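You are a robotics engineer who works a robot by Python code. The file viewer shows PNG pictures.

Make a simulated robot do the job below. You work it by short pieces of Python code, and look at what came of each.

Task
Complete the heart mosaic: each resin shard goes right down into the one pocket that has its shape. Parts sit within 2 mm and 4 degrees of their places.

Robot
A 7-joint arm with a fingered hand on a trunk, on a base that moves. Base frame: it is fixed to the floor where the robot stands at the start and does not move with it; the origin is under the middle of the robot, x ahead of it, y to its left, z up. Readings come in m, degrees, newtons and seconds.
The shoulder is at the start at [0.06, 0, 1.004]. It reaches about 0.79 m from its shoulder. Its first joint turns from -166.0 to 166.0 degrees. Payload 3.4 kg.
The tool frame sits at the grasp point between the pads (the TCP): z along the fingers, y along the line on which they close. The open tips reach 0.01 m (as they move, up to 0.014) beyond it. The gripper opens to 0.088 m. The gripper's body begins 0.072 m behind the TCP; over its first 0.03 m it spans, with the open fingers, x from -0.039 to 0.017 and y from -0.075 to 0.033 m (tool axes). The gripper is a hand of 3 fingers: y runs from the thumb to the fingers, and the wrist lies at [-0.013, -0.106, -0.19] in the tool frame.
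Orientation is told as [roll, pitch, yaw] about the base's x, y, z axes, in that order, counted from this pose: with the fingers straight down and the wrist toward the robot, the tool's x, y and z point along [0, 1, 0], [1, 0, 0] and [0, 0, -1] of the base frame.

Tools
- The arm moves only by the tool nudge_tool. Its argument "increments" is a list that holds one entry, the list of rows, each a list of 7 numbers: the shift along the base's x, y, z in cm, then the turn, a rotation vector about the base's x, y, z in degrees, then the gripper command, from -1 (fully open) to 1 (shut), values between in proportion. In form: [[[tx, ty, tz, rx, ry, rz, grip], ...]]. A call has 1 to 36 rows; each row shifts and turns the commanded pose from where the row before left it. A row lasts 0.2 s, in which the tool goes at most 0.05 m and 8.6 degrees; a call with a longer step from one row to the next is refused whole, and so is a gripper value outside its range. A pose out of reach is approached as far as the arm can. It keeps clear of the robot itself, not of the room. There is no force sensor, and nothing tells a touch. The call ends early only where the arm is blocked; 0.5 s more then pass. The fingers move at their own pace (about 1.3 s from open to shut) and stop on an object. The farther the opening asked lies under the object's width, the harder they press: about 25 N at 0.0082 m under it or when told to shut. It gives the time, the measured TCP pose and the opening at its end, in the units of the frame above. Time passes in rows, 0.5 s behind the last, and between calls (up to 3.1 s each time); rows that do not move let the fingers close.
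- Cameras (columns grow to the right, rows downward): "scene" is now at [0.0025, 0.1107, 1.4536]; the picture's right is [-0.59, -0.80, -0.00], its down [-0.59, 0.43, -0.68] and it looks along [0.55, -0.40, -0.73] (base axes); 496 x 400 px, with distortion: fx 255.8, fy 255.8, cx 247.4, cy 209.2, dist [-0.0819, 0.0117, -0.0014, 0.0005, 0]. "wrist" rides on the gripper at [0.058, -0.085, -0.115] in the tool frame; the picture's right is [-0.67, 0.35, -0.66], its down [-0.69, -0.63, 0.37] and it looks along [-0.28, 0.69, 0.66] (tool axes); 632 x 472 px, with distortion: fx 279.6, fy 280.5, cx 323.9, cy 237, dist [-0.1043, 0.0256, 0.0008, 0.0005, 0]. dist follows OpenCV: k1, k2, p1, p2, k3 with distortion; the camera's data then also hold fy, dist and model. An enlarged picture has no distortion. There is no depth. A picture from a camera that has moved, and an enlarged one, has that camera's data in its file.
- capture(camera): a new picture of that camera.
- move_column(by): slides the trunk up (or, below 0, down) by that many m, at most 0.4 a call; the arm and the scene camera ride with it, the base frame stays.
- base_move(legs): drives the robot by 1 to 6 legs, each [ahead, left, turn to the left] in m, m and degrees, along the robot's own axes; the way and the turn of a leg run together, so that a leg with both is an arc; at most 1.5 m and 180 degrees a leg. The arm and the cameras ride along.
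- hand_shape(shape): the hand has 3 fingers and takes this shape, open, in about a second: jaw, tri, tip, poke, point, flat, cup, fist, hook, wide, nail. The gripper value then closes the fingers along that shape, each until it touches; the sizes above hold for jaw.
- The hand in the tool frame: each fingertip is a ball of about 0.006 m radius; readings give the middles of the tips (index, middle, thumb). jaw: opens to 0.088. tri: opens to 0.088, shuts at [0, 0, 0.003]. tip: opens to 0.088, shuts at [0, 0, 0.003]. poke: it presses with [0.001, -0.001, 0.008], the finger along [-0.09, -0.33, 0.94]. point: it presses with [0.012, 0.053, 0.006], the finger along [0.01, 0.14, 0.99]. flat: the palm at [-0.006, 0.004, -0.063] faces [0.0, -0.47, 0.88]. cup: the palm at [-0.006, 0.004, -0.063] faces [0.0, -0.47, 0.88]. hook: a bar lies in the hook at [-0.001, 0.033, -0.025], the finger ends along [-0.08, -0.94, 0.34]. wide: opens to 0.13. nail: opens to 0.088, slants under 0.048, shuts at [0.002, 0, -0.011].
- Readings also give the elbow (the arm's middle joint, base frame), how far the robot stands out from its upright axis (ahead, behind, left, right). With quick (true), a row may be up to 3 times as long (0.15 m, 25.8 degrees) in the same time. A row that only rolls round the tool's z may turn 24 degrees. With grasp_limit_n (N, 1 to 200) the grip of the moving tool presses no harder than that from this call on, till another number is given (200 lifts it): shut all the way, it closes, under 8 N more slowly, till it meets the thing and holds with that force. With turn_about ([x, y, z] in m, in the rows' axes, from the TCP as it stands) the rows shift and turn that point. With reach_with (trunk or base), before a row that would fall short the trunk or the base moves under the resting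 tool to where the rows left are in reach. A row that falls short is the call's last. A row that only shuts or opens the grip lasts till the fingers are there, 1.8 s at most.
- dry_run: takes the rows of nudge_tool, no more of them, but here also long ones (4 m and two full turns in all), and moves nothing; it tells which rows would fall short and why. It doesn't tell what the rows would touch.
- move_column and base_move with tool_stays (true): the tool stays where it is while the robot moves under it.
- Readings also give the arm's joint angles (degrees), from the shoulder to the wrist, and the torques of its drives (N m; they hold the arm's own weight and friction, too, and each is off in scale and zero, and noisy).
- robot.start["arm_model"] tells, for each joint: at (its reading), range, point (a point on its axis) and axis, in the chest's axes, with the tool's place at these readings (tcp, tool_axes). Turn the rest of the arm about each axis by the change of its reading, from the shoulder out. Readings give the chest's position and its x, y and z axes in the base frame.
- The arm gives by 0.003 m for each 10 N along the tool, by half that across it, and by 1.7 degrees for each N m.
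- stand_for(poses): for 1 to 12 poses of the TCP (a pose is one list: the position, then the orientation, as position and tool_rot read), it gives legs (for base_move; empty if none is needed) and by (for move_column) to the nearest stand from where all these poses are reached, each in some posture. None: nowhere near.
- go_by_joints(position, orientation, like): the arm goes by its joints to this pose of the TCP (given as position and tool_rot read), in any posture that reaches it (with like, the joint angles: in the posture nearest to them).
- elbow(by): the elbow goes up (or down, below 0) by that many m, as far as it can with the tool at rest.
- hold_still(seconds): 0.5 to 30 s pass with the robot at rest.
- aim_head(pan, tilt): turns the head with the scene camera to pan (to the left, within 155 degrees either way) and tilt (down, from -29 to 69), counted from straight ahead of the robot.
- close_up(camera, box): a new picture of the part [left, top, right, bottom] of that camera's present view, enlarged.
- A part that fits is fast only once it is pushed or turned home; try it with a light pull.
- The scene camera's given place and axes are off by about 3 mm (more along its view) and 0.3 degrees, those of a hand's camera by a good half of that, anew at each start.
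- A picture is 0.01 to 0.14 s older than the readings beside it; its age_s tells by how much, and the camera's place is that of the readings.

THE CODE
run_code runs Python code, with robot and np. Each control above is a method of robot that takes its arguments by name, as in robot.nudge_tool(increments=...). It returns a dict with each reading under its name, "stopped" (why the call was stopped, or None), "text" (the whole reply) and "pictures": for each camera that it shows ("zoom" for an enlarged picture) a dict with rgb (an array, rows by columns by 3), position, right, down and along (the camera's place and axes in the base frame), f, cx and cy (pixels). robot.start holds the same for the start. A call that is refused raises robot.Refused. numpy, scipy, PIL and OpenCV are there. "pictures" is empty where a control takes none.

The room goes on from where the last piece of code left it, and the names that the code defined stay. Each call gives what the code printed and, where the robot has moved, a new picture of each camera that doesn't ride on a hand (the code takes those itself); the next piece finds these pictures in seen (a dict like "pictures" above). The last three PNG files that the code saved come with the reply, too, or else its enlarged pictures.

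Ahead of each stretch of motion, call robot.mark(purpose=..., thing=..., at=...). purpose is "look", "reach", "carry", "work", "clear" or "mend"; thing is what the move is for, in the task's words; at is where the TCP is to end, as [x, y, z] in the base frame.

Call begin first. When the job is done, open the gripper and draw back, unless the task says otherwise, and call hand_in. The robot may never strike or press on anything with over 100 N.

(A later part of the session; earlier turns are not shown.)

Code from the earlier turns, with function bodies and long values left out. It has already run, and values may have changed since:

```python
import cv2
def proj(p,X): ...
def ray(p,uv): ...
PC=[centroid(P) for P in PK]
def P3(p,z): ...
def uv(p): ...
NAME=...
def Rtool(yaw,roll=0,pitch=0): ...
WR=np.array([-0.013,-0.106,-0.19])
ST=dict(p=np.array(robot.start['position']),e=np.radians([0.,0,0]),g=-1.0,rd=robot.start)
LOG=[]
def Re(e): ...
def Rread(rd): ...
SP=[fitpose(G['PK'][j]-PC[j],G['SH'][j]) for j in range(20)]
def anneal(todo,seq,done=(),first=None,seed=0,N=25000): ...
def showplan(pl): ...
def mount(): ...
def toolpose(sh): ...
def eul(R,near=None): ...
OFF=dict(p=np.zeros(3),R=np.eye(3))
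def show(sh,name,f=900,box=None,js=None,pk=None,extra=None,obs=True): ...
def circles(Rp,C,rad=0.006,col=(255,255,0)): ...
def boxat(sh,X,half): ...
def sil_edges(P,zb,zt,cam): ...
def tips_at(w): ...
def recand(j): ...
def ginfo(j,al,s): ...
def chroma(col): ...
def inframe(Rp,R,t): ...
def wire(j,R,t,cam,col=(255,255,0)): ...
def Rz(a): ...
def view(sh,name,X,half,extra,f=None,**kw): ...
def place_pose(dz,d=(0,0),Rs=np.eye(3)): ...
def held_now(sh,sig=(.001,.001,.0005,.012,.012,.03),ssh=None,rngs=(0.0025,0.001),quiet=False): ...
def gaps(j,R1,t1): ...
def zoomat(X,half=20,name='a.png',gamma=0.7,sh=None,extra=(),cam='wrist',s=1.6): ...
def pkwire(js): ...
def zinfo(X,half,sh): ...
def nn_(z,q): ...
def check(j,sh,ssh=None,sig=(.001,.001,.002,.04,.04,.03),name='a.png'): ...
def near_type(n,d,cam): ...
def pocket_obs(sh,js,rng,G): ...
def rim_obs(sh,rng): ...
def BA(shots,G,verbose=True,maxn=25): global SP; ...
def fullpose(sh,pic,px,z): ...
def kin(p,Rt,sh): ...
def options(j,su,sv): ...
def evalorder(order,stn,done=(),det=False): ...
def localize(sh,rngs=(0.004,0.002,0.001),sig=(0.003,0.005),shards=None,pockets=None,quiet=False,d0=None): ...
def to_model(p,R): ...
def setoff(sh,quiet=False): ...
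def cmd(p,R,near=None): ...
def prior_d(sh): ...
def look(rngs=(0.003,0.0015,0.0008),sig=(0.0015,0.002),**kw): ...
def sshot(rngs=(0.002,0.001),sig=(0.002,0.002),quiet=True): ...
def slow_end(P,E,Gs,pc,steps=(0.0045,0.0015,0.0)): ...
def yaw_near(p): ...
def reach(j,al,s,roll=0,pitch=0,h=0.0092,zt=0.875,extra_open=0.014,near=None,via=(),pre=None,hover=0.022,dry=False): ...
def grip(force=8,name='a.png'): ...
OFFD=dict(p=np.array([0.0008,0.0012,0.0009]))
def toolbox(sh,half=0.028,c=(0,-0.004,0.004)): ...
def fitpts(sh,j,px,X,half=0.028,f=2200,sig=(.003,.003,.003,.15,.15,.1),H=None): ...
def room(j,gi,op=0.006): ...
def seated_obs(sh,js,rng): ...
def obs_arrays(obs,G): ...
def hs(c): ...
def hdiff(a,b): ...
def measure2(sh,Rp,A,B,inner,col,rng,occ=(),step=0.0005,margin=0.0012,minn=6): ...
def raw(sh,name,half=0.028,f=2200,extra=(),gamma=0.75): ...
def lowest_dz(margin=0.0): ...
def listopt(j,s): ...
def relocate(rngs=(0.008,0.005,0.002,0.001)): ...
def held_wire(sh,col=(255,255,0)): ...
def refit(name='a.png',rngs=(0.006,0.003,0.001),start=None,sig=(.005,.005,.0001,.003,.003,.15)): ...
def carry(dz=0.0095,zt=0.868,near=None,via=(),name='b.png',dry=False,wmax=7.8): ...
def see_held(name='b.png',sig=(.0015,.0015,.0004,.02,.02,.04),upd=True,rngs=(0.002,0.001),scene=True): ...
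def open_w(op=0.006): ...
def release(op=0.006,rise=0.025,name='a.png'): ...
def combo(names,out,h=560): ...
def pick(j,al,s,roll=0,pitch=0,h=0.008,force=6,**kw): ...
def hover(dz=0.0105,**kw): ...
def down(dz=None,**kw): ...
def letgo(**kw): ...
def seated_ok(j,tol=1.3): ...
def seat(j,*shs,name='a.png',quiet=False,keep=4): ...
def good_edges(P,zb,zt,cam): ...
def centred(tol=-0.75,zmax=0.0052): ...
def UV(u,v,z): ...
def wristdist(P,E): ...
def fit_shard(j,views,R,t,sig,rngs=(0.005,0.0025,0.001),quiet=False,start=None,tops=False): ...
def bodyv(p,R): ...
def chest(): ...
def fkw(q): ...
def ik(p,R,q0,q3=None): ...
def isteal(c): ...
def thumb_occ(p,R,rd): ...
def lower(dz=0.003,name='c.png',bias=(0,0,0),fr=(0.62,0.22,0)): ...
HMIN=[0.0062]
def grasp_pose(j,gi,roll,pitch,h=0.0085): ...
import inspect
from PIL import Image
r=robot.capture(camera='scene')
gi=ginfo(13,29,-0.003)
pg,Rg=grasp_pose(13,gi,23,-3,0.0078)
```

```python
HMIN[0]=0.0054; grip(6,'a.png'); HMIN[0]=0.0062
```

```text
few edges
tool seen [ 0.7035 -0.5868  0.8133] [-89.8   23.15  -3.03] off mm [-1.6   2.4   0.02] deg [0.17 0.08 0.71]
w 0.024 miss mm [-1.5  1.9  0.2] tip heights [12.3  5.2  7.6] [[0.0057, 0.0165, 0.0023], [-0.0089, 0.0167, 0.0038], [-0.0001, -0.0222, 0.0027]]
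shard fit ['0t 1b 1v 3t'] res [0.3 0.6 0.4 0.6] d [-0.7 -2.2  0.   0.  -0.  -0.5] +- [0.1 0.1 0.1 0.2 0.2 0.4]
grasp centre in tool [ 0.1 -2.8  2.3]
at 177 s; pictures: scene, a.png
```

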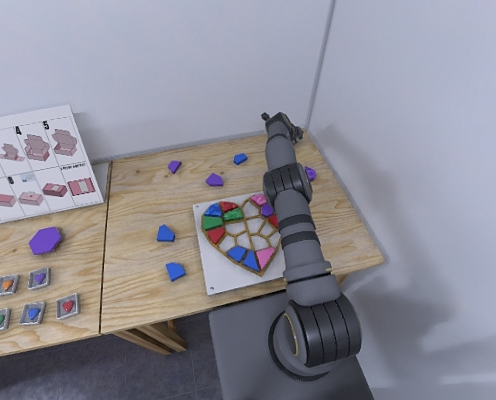

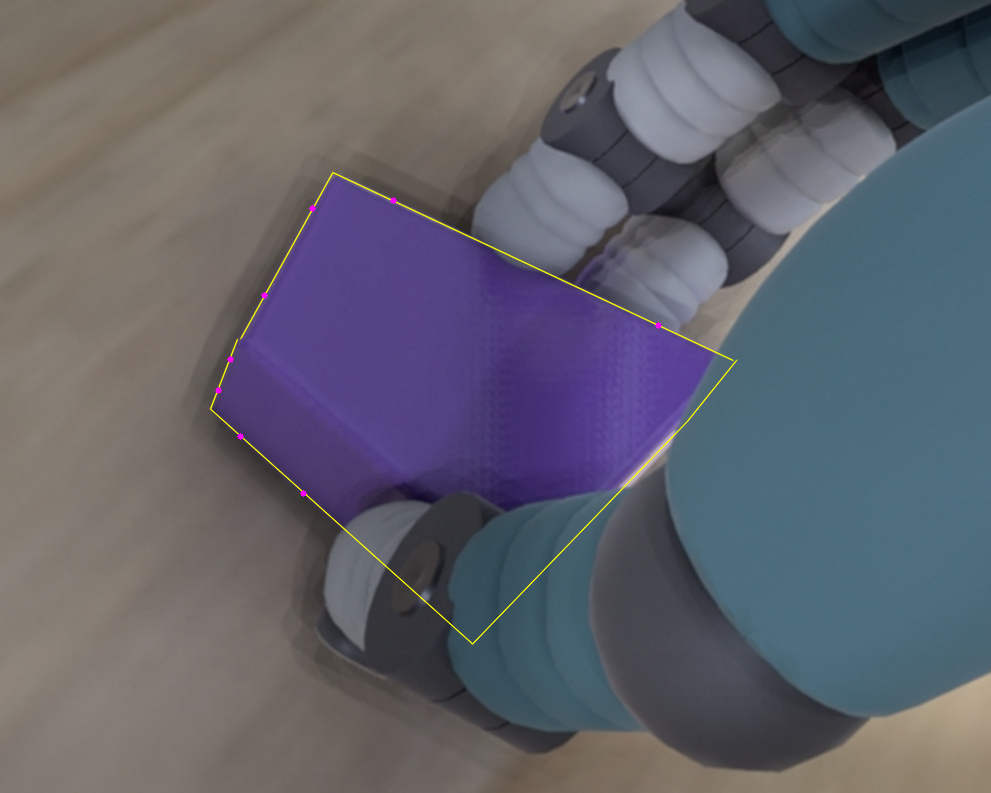

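```python
pp,Rp_=place_pose(0.012); pc,ec=cmd(pp,Rp_,yaw_near(pp)); print(uv(pp),np.degrees(ec),wristdist([pc],[ec]),bodyv(pp,Rp_)); carry(dz=0.012,dry=True); print(lowest_dz())
```

```text
[ 0.46241914 -0.23717268] [29.12029252 22.95928531 -3.00699893] [0.32117785] {'wrist': [0.434, -0.378], 'cam': [0.389, -0.292], 'knuckle': [0.512, -0.237], 'palm': [0.46, -0.318], 'thumb': [0.439, -0.273]}
yaw -91 -> 30 22 rows
every row is in reach
fingertips at the last pose, as now bent (base frame): [[0.416, -0.313, 0.839], [0.423, -0.323, 0.833], [0.385, -0.336, 0.835]]
tips over shard foot [12.3  5.2  7.6] lowest dz [-1.6  5.5  4. ]
0.005461377445372193
at 177 s; pictures: scene
```

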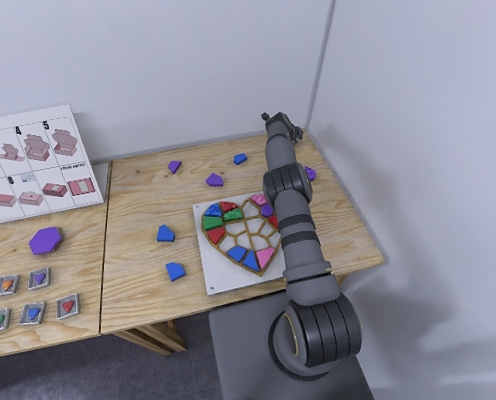

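```python
vs=[]
for f in np.linspace(0,1,11):
    p=ST['p']*(1-f)+pc*f; e=ST['e']*(1-f)+ec*f; b=bodyv(p,Re(e)); vs.append(min(x[1] for x in b.values()))
print(np.round(vs,3))
if min(vs[1:])>-0.465: sh=hover(dz=0.013)
```

```text
[-0.475 -0.46  -0.443 -0.424 -0.402 -0.38  -0.388 -0.393 -0.394 -0.39  -0.379]
yaw -91 -> 30 22 rows
q [98.5, 70.0, 83.2, 126.2, -34.1, 46.2, -33.8] elbow [0.0513, -0.4871, 1.0876] trunk [-0.476, 0.114]
loc: edges {'P': 26, 'R': 6, 'S': 29, 'D': 24} med 0.64 out 4 dp [-0.8  0.2 -0.3] drot [ 0.   -0.01  0.06] sd [0.05 0.04 0.03]
tool seen [ 0.4038 -0.3258  0.8395] [30.22 23.11 -2.71] off mm [-0.62  1.39 -0.56] deg [-0.18  0.25  0.39]
as held: mm [-0.39  0.83 13.25] deg [-0.18  0.25  0.39]
shard fit ['0t 1b 1v 3t', '0b 0v 1b 2t 3t'] res [0.3 0.4 0.2 1.3 0.5 0.5 0.3 0.1 0.5] d [ 0.9 -1.5 -1.2 -5.2 -0.7  1.4] +- [0.2 0.1 0.2 0.9 0.9 0.4]
shard to pocket mm [ 0.48 -0.67 12.05] deg [-5.41 -0.44  1.79] gaps [ 1.13  0.37 -0.48 -0.18]
w 0.0235 tips over floor [23.9 18.3 21.4]
at 182 s; pictures: scene, a.png
```

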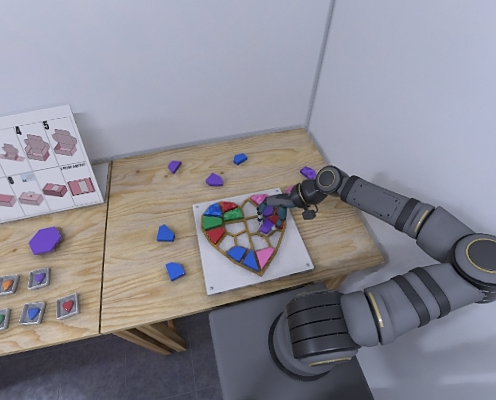

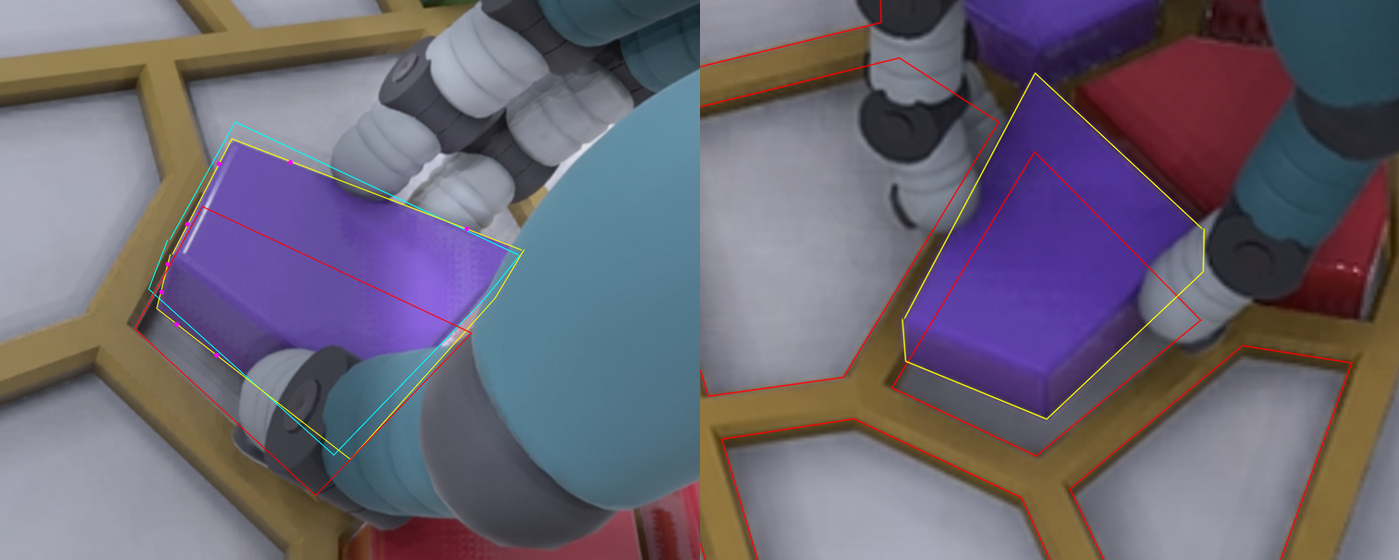

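```python
print(ST['rd']['text']); print(uv(np.array(ST['rd']['elbow'])))
ks=[k for k in ST['rd'] if 'out' in k or 'stand' in k]; print(ks)
print(sorted([round(float(uv(np.array(l[3]['elbow']))[1]),3) for l in LOG if 'elbow' in l[3]])[:12])
```

```text
t: 182.4
position: [0.405, -0.326, 0.8398]
tool_rot: [23.1, -2.6, 30.2]
grip_width: 0.0235
shape: jaw
fingertips: [[0.0051, 0.0158, 0.0037], [-0.0089, 0.0167, 0.0038], [-0.0004, -0.0211, 0.0022]]
joint angles: [98.5, 70.0, 83.2, 126.2, -34.1, 46.2, -33.8]
joint torques: [-0.42, -4.49, 7.42, -0.86, 0.56, -0.13, 0.02]
elbow: [0.0513, -0.4871, 1.0876]
joints allow a turn about the tool's z of: [80.0, -160.0]
trunk travel left (down, up): [-0.476, 0.114]
robot x, y, heading: [0.0475, -0.2386, -12.4]
stands out: [0.423, 0.278, 0.268, 0.32]
chest position: [0.0459, -0.2339, 1.0015]
chest axes: [[0.9772, -0.2121, 0.0005], [0.2121, 0.9772, 0.0], [-0.0005, 0.0001, 1.0]]
head pan, tilt: [-14.1, 54.0]
[ 0.14982592 -0.46631566]
["joints allow a turn about the tool's z of", 'stands out']
[-0.466, -0.428, -0.423, -0.421, -0.395, -0.389, -0.383, -0.377, -0.375, -0.374, -0.372, -0.321]
at 182 s; pictures: none, as the robot has not moved
```

```python
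r=robot.capture(camera='scene'); fp=r['pictures']['scene']; print({k:v for k,v in fp.items() if k!='rgb'})
z1=robot.close_up(camera='scene',box=[260,60,380,170])['pictures']['zoom']; Image.fromarray(z1['rgb']).save('t1.png')
z2=robot.close_up(camera='scene',box=[340,180,495,399])['pictures']['zoom']; Image.fromarray(z2['rgb']).save('t2.png')
print(z1['rgb'].shape,z2['rgb'].shape)
Image.open('t1.png').save('a.png'); Image.open('t2.png').save('b.png')
Image.fromarray(robot.start['pictures']['scene']['rgb']).resize((992,800)).save('c.png')
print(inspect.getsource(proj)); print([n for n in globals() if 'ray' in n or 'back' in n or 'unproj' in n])
```

```text
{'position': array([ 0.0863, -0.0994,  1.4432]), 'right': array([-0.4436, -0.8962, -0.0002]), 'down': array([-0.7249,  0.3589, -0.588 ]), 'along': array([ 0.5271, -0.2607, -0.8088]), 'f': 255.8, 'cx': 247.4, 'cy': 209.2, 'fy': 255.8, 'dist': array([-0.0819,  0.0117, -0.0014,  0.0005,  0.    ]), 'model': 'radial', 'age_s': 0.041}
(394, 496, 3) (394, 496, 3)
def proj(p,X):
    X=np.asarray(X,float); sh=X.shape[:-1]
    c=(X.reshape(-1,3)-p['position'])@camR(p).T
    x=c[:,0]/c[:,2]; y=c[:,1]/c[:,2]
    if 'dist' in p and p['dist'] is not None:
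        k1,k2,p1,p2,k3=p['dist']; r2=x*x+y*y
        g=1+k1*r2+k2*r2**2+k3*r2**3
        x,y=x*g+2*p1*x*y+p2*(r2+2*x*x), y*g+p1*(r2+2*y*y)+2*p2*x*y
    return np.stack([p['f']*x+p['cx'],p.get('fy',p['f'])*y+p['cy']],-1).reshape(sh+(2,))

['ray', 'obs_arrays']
at 182 s; pictures: a.png, b.png, c.png
```

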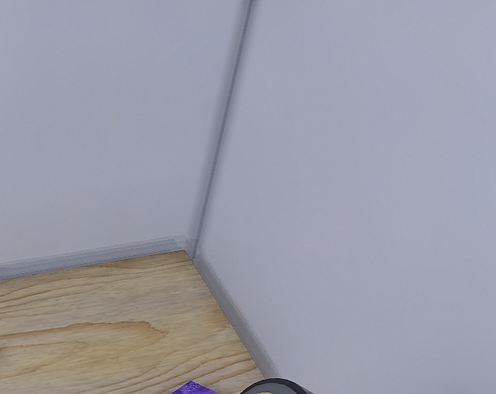

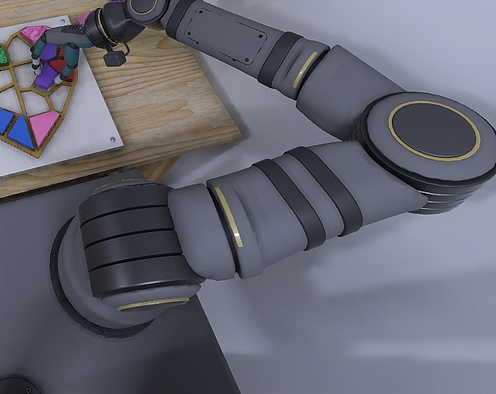

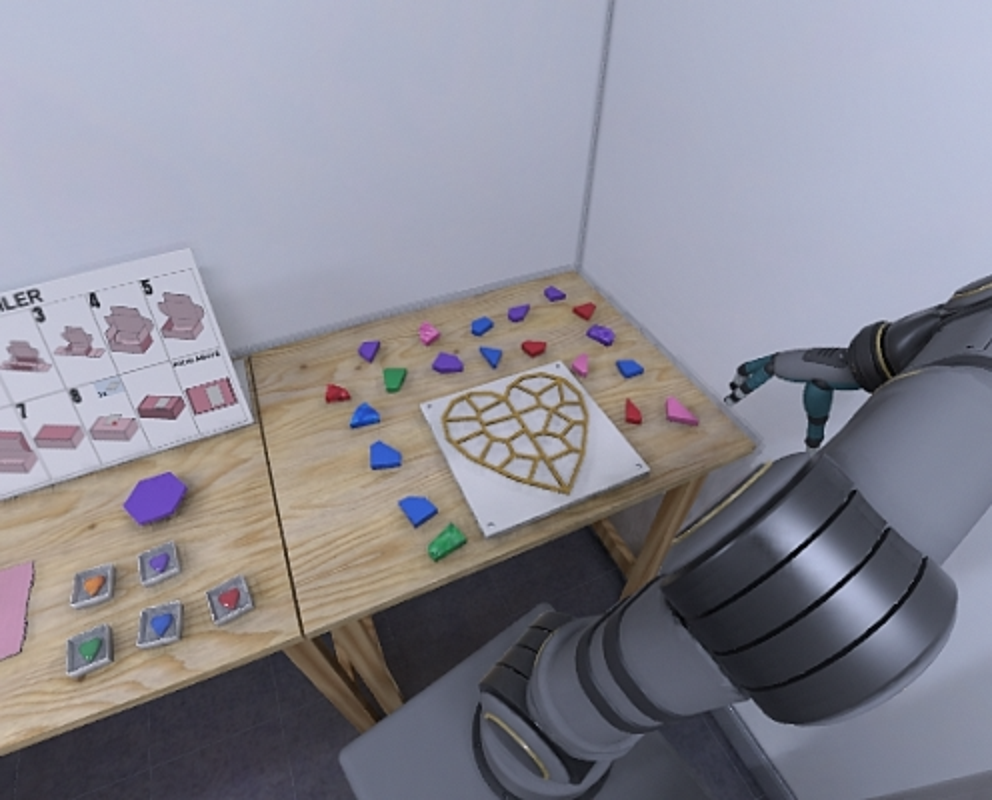

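```python
def onz(p,px,z):
    d=ray(p,np.array(px,float)); d=np.asarray(d).reshape(-1,3); o=np.array(p['position']); return o+d*((z-o[2])/d[:,2])[:,None]
s0=robot.start['pictures']['scene']
print('table corners',[uv(x).round(3) for x in onz(z1,[[185,251],[270,380]],0.802)],[uv(x).round(3) for x in onz(z2,[[243,133],[200,70]],0.802)])
print('corner line at table height',[uv(x).round(3) for x in onz(z1,[[195,256]],0.802)])
# vertical corner: azimuth planes from two cameras
def az(p,px):
    d=np.asarray(ray(p,np.array(px,float))).reshape(-1,3); a=d[:,:2]/np.linalg.norm(d[:,:2],axis=1)[:,None]; print(np.degrees(np.arctan2(a[:,1],a[:,0])).round(2)); return np.array(p['position'])[:2],a.mean(0)
o1,a1=az(z1,[[250,5],[223,130],[196,252]]); o0,a0=az(s0,[[611/2-.25,5/2],[594/2-.25,140/2],[579/2-.25,265/2]])
t=np.linalg.solve(np.c_[a1,-a0],o0-o1); print('corner',uv(P3(o1+a1*t[0],0)))
print('floor line',[uv(x).round(3) for x in onz(s0,[[705/2,712/2],[775/2,795/2],[727/2,708/2],[800/2,788/2]],0.0)])
```

```text
table corners [array([ 0.893, -0.522]), array([ 0.667, -0.526])] [array([ 0.292, -0.524]), array([ 0.424, -0.518])]
corner line at table height [array([ 0.881, -0.53 ])]
[-41.83 -41.89 -41.93]
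[-46.81 -46.73 -46.79]
corner [ 0.94546106 -0.56664268]
floor line [array([ 0.034, -0.516]), array([-0.194, -0.55 ]), array([ 0.015, -0.575]), array([-0.212, -0.615])]
at 182 s; pictures: none, as the robot has not moved
```

```python
el=np.array(ST['rd']['elbow'])
z3=robot.close_up(camera='scene',box=[415,200,495,330])['pictures']['zoom']
im=z3['rgb'].copy(); im=cv2.resize(im,None,fx=2,fy=2,interpolation=cv2.INTER_CUBIC)
print(robot.start['arm_model'])
def fk_axes(q):
    am=robot.start['arm_model']; J=am['joints'] if 'joints' in am else None
    return am
c=proj(z3,el); cv2.circle(im,tuple((c*2).astype(int)),4,(255,0,0),-1)
Image.fromarray(im).save('a.png'); print(c,z3['f'],np.dot(el-z3['position'],z3['along']))
print([ (round(float(uv(np.array(l[3]['elbow']))[1]),3),l[3]['stands out'][3]) for l in LOG[-60:] if 'elbow' in l[3] and uv(np.array(l[3]['elbow']))[1]<-0.36])
```

```text
{'at': [-10.08, -14.1, -98.65, 95.64, 23.24, 82.06, -92.17], 'range': [[-164.0, 164.0], [-84.0, 118.0], [-147.0, 147.0], [2.0, 147.0], [-164.0, 164.0], [-115.0, 115.0], [-172.0, 172.0]], 'point': [[0.0609, 0.0, -0.1532], [0.0611, 0.0, 0.0003], [0.0424, -0.0034, 0.0761], [-0.0001, -0.0453, 0.2516], [-0.0029, -0.1486, 0.2715], [0.0083, -0.3576, 0.2436], [0.0503, -0.3577, 0.1876]], 'axis': [[-0.0011, 0.0, -1.0], [-0.1751, 0.9846, 0.0002], [-0.2388, -0.0427, 0.9701], [0.9706, 0.0199, 0.2398], [0.0528, -0.9899, -0.1318], [0.7993, -0.0372, 0.5998], [0.6002, -0.001, -0.7998]], 'slides': [False, False, False, False, False, False, False], 'tcp': [0.1138, -0.3452, 0.0536], 'tool_axes': [[0.0001, 1.0, -0.0012], [1.0, -0.0001, -0.002], [-0.002, -0.0012, -1.0]]}
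[360.43044222 207.4323732 ] 704.3 0.3702341700000001
[(-0.374, 0.3), (-0.395, 0.298), (-0.383, 0.264), (-0.389, 0.264), (-0.377, 0.264), (-0.375, 0.271), (-0.372, 0.27), (-0.423, 0.272), (-0.428, 0.278), (-0.421, 0.271), (-0.466, 0.32)]
at 182 s; pictures: a.png
```

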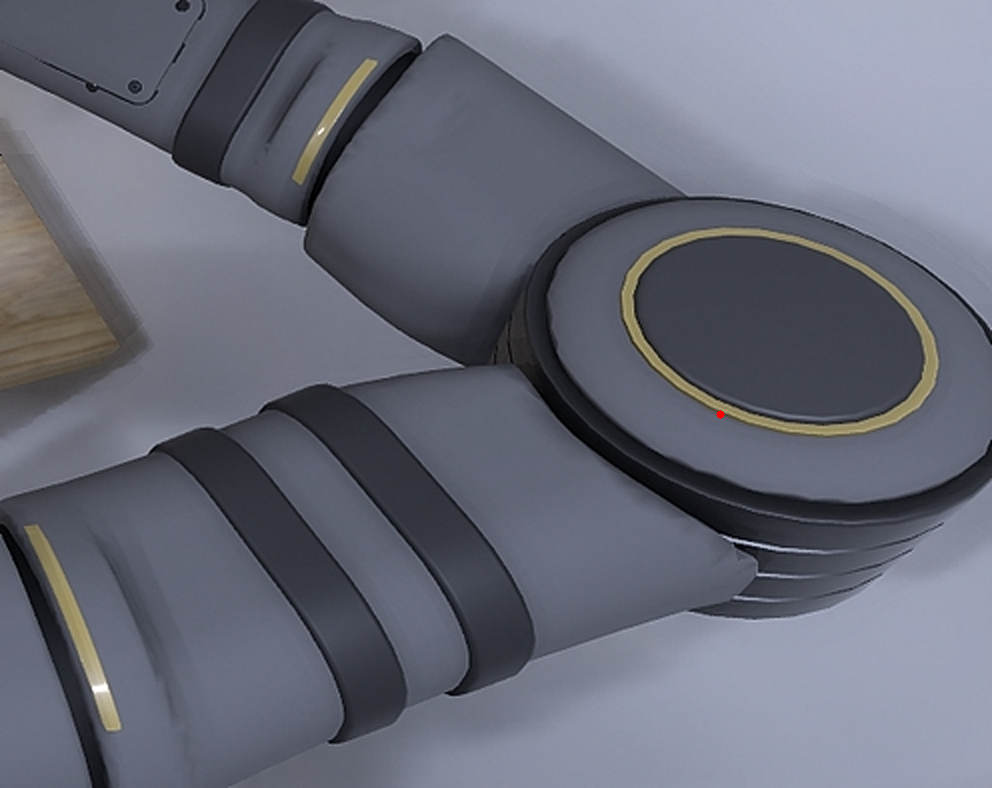

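```python
robot.mark(purpose='carry',thing=NAME[13]+' shard',at=cmd(*place_pose(0.005))[0].round(4).tolist())
r=robot.elbow(by=0.06); ST['rd']=r; LOG.append((ST['p'],ST['e'],ST['g'],{k:v for k,v in r.items() if k!='pictures'}))
print(r['text']); print(uv(np.array(r['elbow'])), ST['p'], np.degrees(ST['e']))
sh=see_held('t1.png',sig=(.001,.001,.0006,.02,.02,.03)); combo(['t1.png','s_t1.png'],'a.png'); print(lowest_dz())
```

```text
t: 183.3
position: [0.4046, -0.3259, 0.8397]
tool_rot: [23.1, -2.6, 30.2]
grip_width: 0.0252
shape: jaw
fingertips: [[0.0049, 0.0164, 0.002], [-0.0089, 0.0167, 0.0038], [-0.0004, -0.0211, 0.0022]]
joint angles: [96.1, 57.5, 77.6, 126.3, -16.0, 41.3, -48.4]
joint torques: [-0.41, -4.57, 6.34, -1.24, 0.6, -0.1, 0.02]
elbow: [0.0691, -0.4678, 1.1376]
trunk travel left (down, up): [-0.476, 0.114]
robot x, y, heading: [0.0475, -0.2386, -12.4]
stands out: [0.423, 0.278, 0.268, 0.298]
chest position: [0.0453, -0.2333, 1.0028]
chest axes: [[0.9772, -0.2121, 0.0005], [0.2121, 0.9772, -0.0001], [-0.0004, 0.0002, 1.0]]
head pan, tilt: [-14.1, 54.0]
[ 0.16330299 -0.44378349] [ 0.40444614 -0.32722349  0.84006807] [29.82310447 23.14247215 -3.01960668]
loc: edges {'P': 25, 'R': 6, 'S': 28, 'D': 23} med 0.68 out 3 dp [-0.8  0.2 -0.2] drot [-0.02 -0.    0.06] sd [0.05 0.04 0.03]
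tool seen [ 0.4035 -0.3257  0.8395] [30.19 23.09 -2.69] off mm [-0.99  1.49 -0.61] deg [-0.21  0.25  0.37]
as held: mm [ 0.11 -0.57 12.  ] deg [-5.44 -0.43  1.77]
shard fit ['0t 1b 1v 3t', '0b 0v 1b 2t 3t'] res [0.3 0.2 0.3 0.3 0.7 0.4 0.2 0.2 0.4] d [-0.1 -0.2  0.1 -0.1  0.4 -1.3] +- [0.1 0.1 0.2 0.7 0.8 0.4]
shard to pocket mm [ 0.05 -0.76 12.14] deg [-5.54 -0.07  0.46] gaps [ 1.26  0.31 -0.16  0.78]
w 0.0252 tips over floor [25.3 18.3 21.3]
tips over shard foot [14.2  6.2  8.1] lowest dz [-3.6  4.4  3.6]
0.004396880198760763
at 183 s; pictures: scene, a.png
```

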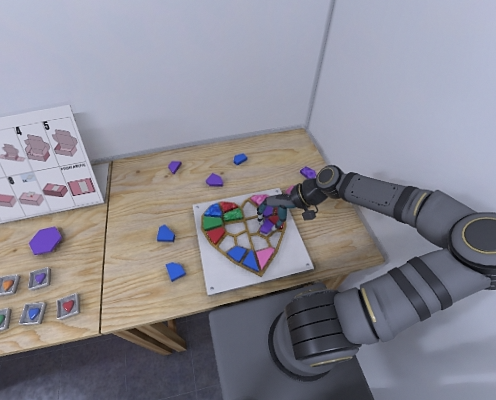

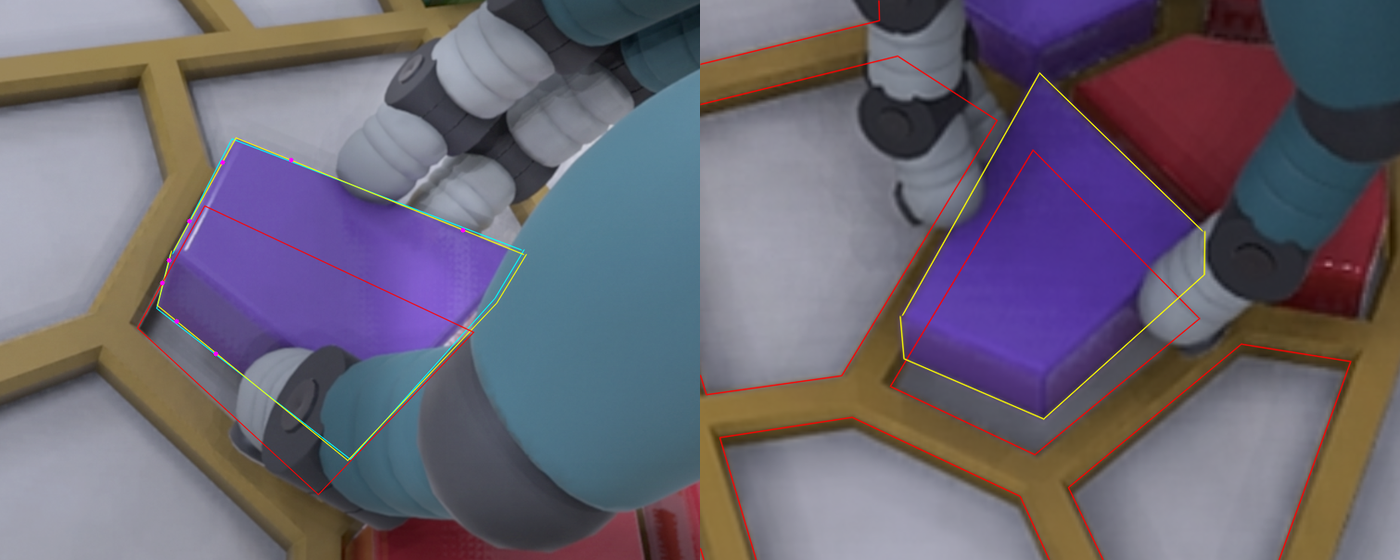

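```python
sh=down(); print(uv(np.array(ST['rd']['elbow'])),ST['rd']['stands out'])
if centred(): letgo(op=0.005)
```

```text
tips over shard foot [14.2  6.2  8.1] lowest dz [-4.1  3.9  3.1]
loc: edges {'P': 25, 'R': 6, 'S': 26, 'D': 23} med 0.66 out 3 dp [-0.8  1.7  0.2] drot [ 0.03  0.04 -0.07] sd [0.05 0.04 0.03]
tool seen [ 0.4034 -0.3259  0.8322] [29.39 27.76 -5.5 ] off mm [-0.97  1.81  0.57] deg [-0.31  0.06  0.35]
as held: mm [0.06 0.3  5.07] deg [-0.1  -0.19 -0.02]
shard fit ['0t 1b 1v 3t', '0b 0v 1b 2t 3t'] res [0.2 0.1 0.3 0.4 3.5 0.4 1.  0.5 0. ] d [ 0.   0.  -0.1 -0.1 -0.3 -0. ] +- [0.1 0.1 0.2 0.7 0.7 0.4]
shard to pocket mm [0.08 0.34 4.93] deg [-0.18 -0.47 -0.05] gaps [0.37 0.77 0.91 0.33]
w 0.0252 tips over floor [19.3 11.4 13.1]
[ 0.16152    -0.45774311] [0.424, 0.278, 0.268, 0.309]
loc: edges {'P': 24, 'R': 6, 'S': 25, 'D': 26} med 0.67 out 2 dp [ 0.1  0.9 -0.7] drot [ 0.02  0.13 -0.05] sd [0.06 0.05 0.03]
tool seen [ 0.4037 -0.3267  0.8559] [29.41 27.76 -5.48] off mm [-0.75  0.98 -0.74] deg [-0.32  0.08  0.36]
shard fit ['0v 2t 3t', '0t 1v 3t'] res [0.2 0.6 0.5 0.8 0.2 0.8] d [-0.6  0.2  0.2 -1.1  0.  -0.6] +- [0.2 0.2 0.2 1.1 1.3 0.4]
seat 13 corner heights [-0.3 -0.1  0.5  0.4] +-0.2 | flat fit [-0.54  0.35] -0.4 deg edges 6 res med 0.5 max 1.4 min gap -0.05
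at 187 s; pictures: scene, c.png
```

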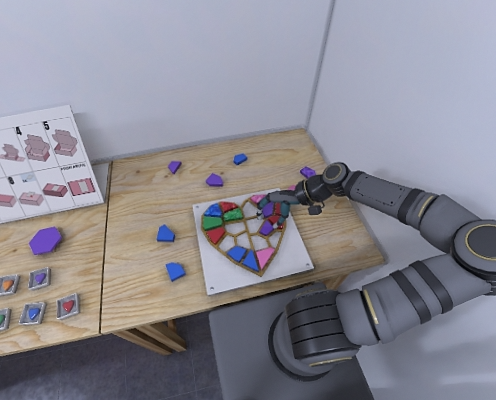

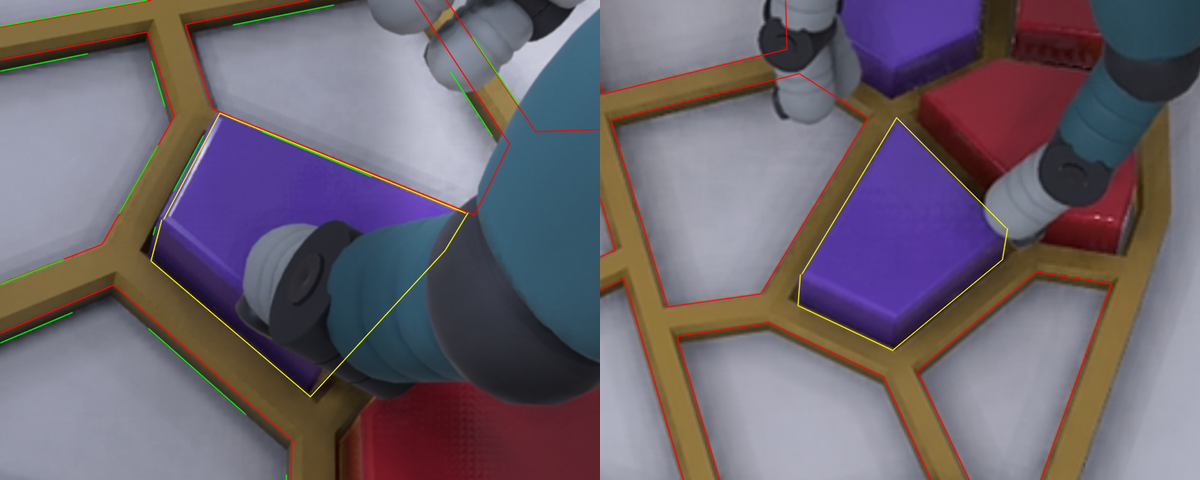

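```python
print(uv(np.array(ST['rd']['elbow'])),ST['rd']['stands out'],ST['rd']['joint angles'])
listopt(14,'B2'); gi=ginfo(14,75,-0.002); print(gi['w'],gi['angs'],gi['e']); room(14,gi); print(bodyv(*grasp_pose(14,gi,-14,-4,0.008)))
OFFD['p']=np.array([-0.0005,0.0006,-0.0003])
reach(14,75,-0.002,roll=-14,pitch=-4,h=0.008,dry=True)
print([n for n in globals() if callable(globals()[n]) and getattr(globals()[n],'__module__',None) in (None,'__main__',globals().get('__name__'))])
```

```text
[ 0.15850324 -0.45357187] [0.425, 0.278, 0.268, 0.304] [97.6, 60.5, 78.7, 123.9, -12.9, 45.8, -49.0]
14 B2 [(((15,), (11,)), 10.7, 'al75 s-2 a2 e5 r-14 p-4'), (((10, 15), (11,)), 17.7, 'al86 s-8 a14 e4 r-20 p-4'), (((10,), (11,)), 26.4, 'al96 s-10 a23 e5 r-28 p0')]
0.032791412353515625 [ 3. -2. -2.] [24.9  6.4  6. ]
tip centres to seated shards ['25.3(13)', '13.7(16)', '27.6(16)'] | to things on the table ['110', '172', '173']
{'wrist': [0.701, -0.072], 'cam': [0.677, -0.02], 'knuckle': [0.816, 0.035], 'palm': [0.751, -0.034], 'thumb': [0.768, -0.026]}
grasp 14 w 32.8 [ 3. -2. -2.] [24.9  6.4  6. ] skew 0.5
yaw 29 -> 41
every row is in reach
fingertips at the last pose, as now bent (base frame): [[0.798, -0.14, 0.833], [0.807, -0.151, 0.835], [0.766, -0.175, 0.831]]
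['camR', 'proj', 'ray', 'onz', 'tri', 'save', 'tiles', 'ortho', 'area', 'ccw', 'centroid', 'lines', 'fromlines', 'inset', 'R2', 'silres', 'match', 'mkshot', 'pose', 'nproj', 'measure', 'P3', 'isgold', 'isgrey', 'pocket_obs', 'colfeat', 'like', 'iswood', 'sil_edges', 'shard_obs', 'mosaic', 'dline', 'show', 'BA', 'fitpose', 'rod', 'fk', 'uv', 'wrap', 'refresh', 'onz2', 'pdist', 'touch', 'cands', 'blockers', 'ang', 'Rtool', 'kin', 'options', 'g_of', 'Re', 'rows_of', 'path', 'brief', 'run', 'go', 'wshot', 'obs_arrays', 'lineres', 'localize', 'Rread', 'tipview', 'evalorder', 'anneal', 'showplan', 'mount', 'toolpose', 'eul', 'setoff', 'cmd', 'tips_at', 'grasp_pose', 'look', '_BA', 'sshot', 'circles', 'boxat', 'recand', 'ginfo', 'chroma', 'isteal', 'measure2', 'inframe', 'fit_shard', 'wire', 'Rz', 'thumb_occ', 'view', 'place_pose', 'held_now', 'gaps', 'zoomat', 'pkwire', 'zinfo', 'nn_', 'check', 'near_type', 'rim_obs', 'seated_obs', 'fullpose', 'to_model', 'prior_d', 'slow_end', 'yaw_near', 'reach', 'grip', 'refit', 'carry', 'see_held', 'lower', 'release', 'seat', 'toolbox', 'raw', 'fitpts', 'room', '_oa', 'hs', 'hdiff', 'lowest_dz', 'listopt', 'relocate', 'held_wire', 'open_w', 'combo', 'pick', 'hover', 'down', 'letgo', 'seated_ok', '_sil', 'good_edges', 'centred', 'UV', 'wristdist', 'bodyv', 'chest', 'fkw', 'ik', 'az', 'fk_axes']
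at 187 s; pictures: scene
```

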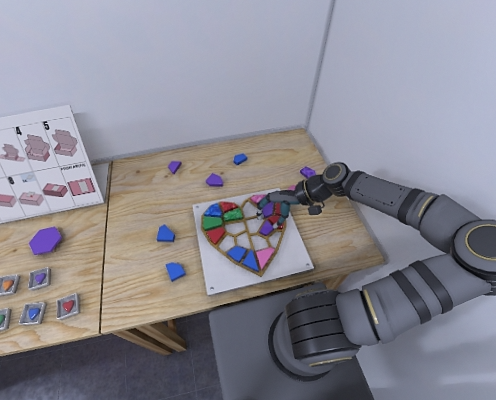

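```python
import types
def names(co):
    s=set(co.co_names)
    for k in co.co_consts:
        if isinstance(k,types.CodeType): s|=names(k)
    return s
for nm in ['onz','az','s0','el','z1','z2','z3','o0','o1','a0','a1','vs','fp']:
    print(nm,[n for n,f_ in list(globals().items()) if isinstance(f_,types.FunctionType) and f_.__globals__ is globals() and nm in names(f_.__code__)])
```

```text
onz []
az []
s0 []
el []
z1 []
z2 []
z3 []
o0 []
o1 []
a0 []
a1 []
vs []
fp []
at 187 s; pictures: none, as the robot has not moved
```

```python
pick(14,75,-0.002,roll=-14,pitch=-4,h=0.008)
```

```text
tip centres to seated shards ['25.3(13)', '13.7(16)', '27.6(16)'] | to things on the table ['110', '172', '173']
grasp 14 w 32.8 [ 3. -2. -2.] [24.9  6.4  6. ] skew 0.5
yaw 29 -> 41
loc: edges {'P': 0, 'R': 0, 'S': 6, 'D': 0} med 0.24 out 0 dp [ 1.3  0.1 -0.6] drot [ 0.  0. -0.] sd [0.36 0.32 0.4 ]
tool seen [ 0.7835 -0.1592  0.8351] [ 41.79 -13.98  -3.34] off mm [ 0.25  1.72 -0.57] deg [-0.42  0.5   0.31]
q [-3.6, 77.0, 46.8, 30.8, -33.6, 40.2, -39.0] trunk [-0.476, 0.114]
shard fit ['0t 2b 3b 4t'] res [0.1 0.3 0.2 0.3] d [-0.1 -0.  -0.  -0.   0.   0.3] +- [0.1 0.1 0.1 0.1 0.1 0.4]
NOT gripping
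elbow [0.3682, -0.2606, 1.0392]
at 191 s; pictures: scene, a.png
```

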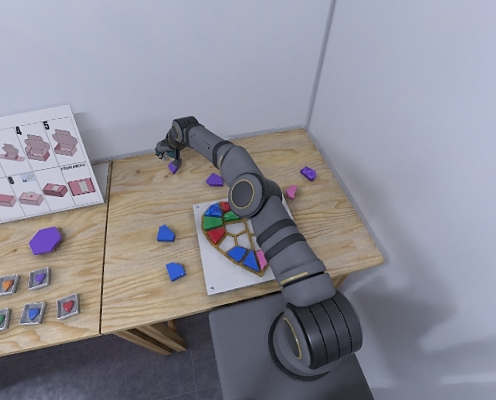

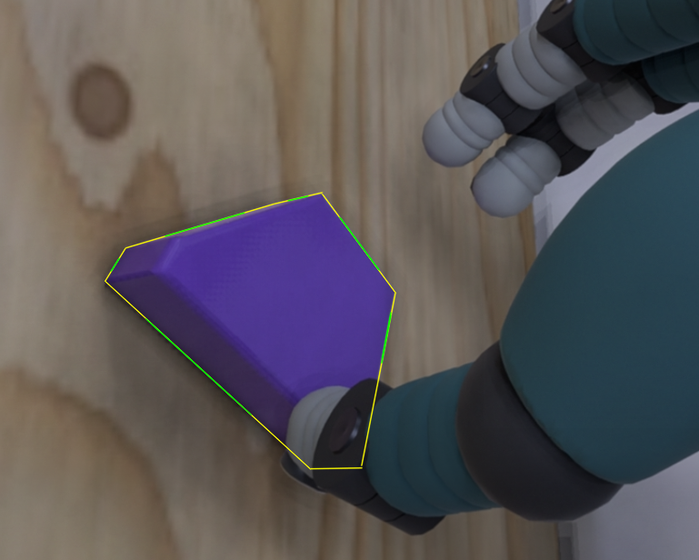

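```python
def pick(j,al,s,roll=0,pitch=0,h=0.008,force=6,**kw):
    room(j,ginfo(j,al,s)); sh=reach(j,al,s,roll,pitch,h,**kw)
    view(sh,'t1.png',toolpose(sh)[0]-[0,0,0.015],0.05,[],f=1000)
    ok=len(sh['obs'])>=5 and np.abs(OFF['p']).max()<0.005 and len(sh.get('hobs',[]))>=3
    if ok: grip(force,'t2.png')
    else: print('NOT gripping')
    combo(['t1.png','t2.png'],'a.png'); print('elbow',uv(np.array(ST['rd']['elbow'])))
grip(6,'a.png')
```

```text
few edges
tool seen [ 0.7812 -0.1604  0.8148] [ 41.41 -14.28  -4.  ] off mm [-1.24  1.68  0.9 ] deg [-0.63  0.32  0.22]
w 0.0294 miss mm [-1.5 -0.   1.5] tip heights [10.1 13.9  9.5] [[0.0051, 0.0203, 0.003], [-0.0096, 0.0203, 0.0028], [-0.0003, -0.0222, 0.0019]]
shard fit ['0t 2b 3b 4t'] res [0.4 0.6 0.6 0.5] d [-0.2  1.8  0.   0.1 -0.1  0.9] +- [0.2 0.2 0.1 0.2 0.2 0.5]
grasp centre in tool [-0.1 -0.3  3.9]
at 194 s; pictures: scene, a.png
```

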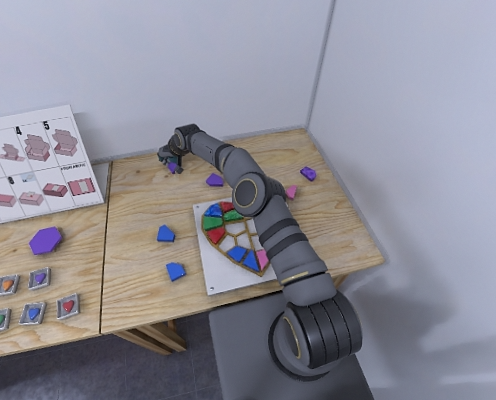

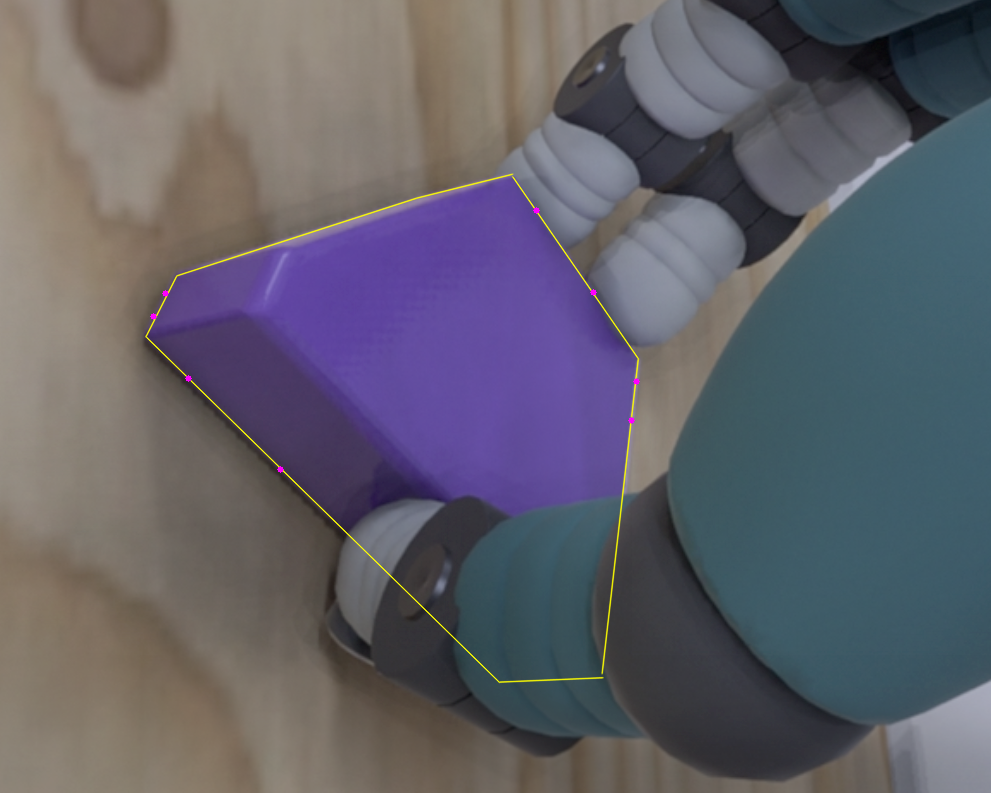

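```python
pp,Rp_=place_pose(0.012); pc,ec=cmd(pp,Rp_,yaw_near(pp)); print(uv(pp),np.degrees(ec),wristdist([pc],[ec]),bodyv(pp,Rp_)); carry(dz=0.013,dry=True); print(lowest_dz())
for l in LOG:
    if 'elbow' in l[3] and uv(np.array(l[3]['elbow']))[1]<-0.36 and l[3]['robot x, y, heading'][1]<-0.2:
        print(uv(np.array(l[3]['elbow'])).round(3),l[3]['elbow'][2],'wrist',uv(l[0]+Re(l[1])@WR).round(3),np.degrees(l[1]).round(0),l[3]['joint angles'])
```

```text
[ 0.44173835 -0.16090008] [ 73.76715341 -14.33072192  -4.61364605] [0.25258852] {'wrist': [0.399, -0.277], 'cam': [0.351, -0.246], 'knuckle': [0.439, -0.125], 'palm': [0.421, -0.218], 'thumb': [0.431, -0.202]}
yaw 41 -> 74 18 rows
every row is in reach
fingertips at the last pose, as now bent (base frame): [[0.401, -0.225, 0.838], [0.414, -0.229, 0.841], [0.394, -0.267, 0.838]]
tips over shard foot [10.  13.8  9.5] lowest dz [ 0.7 -3.1  2.2]
0.003
[ 0.144 -0.374] 1.2125 wrist [ 0.378 -0.459] [43.  0.  0.] [-93.0, -32.1, -128.1, 116.0, 16.4, 47.3, -106.4]
[ 0.143 -0.395] 1.1971 wrist [ 0.378 -0.458] [43.  0. -0.] [-92.6, -37.1, -127.4, 116.6, 11.7, 43.0, -104.3]
[ 0.21  -0.383] 1.183 wrist [ 0.48  -0.389] [57. -0.  0.] [-113.7, -42.4, -126.9, 103.1, 5.1, 48.6, -94.1]
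[ 0.208 -0.389] 1.1792 wrist [ 0.478 -0.388] [57. -1.  0.] [-113.0, -43.1, -126.7, 104.3, 4.6, 46.8, -95.5]
[ 0.2   -0.377] 1.1907 wrist [ 0.478 -0.388] [57. -1.  0.] [-112.0, -39.4, -125.5, 103.8, 7.1, 50.1, -95.3]
[ 0.316 -0.375] 1.0579 wrist [ 0.616 -0.449] [  8. -17.   0.] [-138.5, -73.1, -129.8, 42.2, -39.9, 39.3, -40.8]
[ 0.316 -0.372] 1.0521 wrist [ 0.615 -0.449] [  8. -17.  -0.] [-138.0, -74.5, -130.3, 43.8, -40.6, 36.6, -39.7]
[ 0.213 -0.423] 1.1636 wrist [ 0.491 -0.374] [81.  0. -0.] [82.2, 50.1, 71.4, 114.1, -13.6, 60.0, -99.4]
[ 0.208 -0.428] 1.1554 wrist [ 0.486 -0.383] [79.  0. -2.] [83.3, 51.6, 70.5, 114.6, -13.1, 59.0, -99.9]
[ 0.201 -0.421] 1.1675 wrist [ 0.486 -0.383] [79.  0. -2.] [85.4, 49.1, 74.1, 114.1, -10.9, 62.0, -99.2]
[ 0.15  -0.466] 1.0876 wrist [ 0.435 -0.379] [30. 23. -3.] [98.5, 70.0, 83.2, 126.2, -34.1, 46.2, -33.8]
[ 0.163 -0.444] 1.1376 wrist [ 0.435 -0.379] [30. 23. -3.] [96.1, 57.5, 77.6, 126.3, -16.0, 41.3, -48.4]
[ 0.162 -0.458] 1.1145 wrist [ 0.437 -0.394] [29. 28. -6.] [95.7, 62.7, 74.7, 124.0, -15.0, 43.3, -50.5]
[ 0.159 -0.454] 1.1262 wrist [ 0.437 -0.394] [29. 28. -6.] [97.6, 60.5, 78.7, 123.9, -12.9, 45.8, -49.0]
at 194 s; pictures: scene
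```

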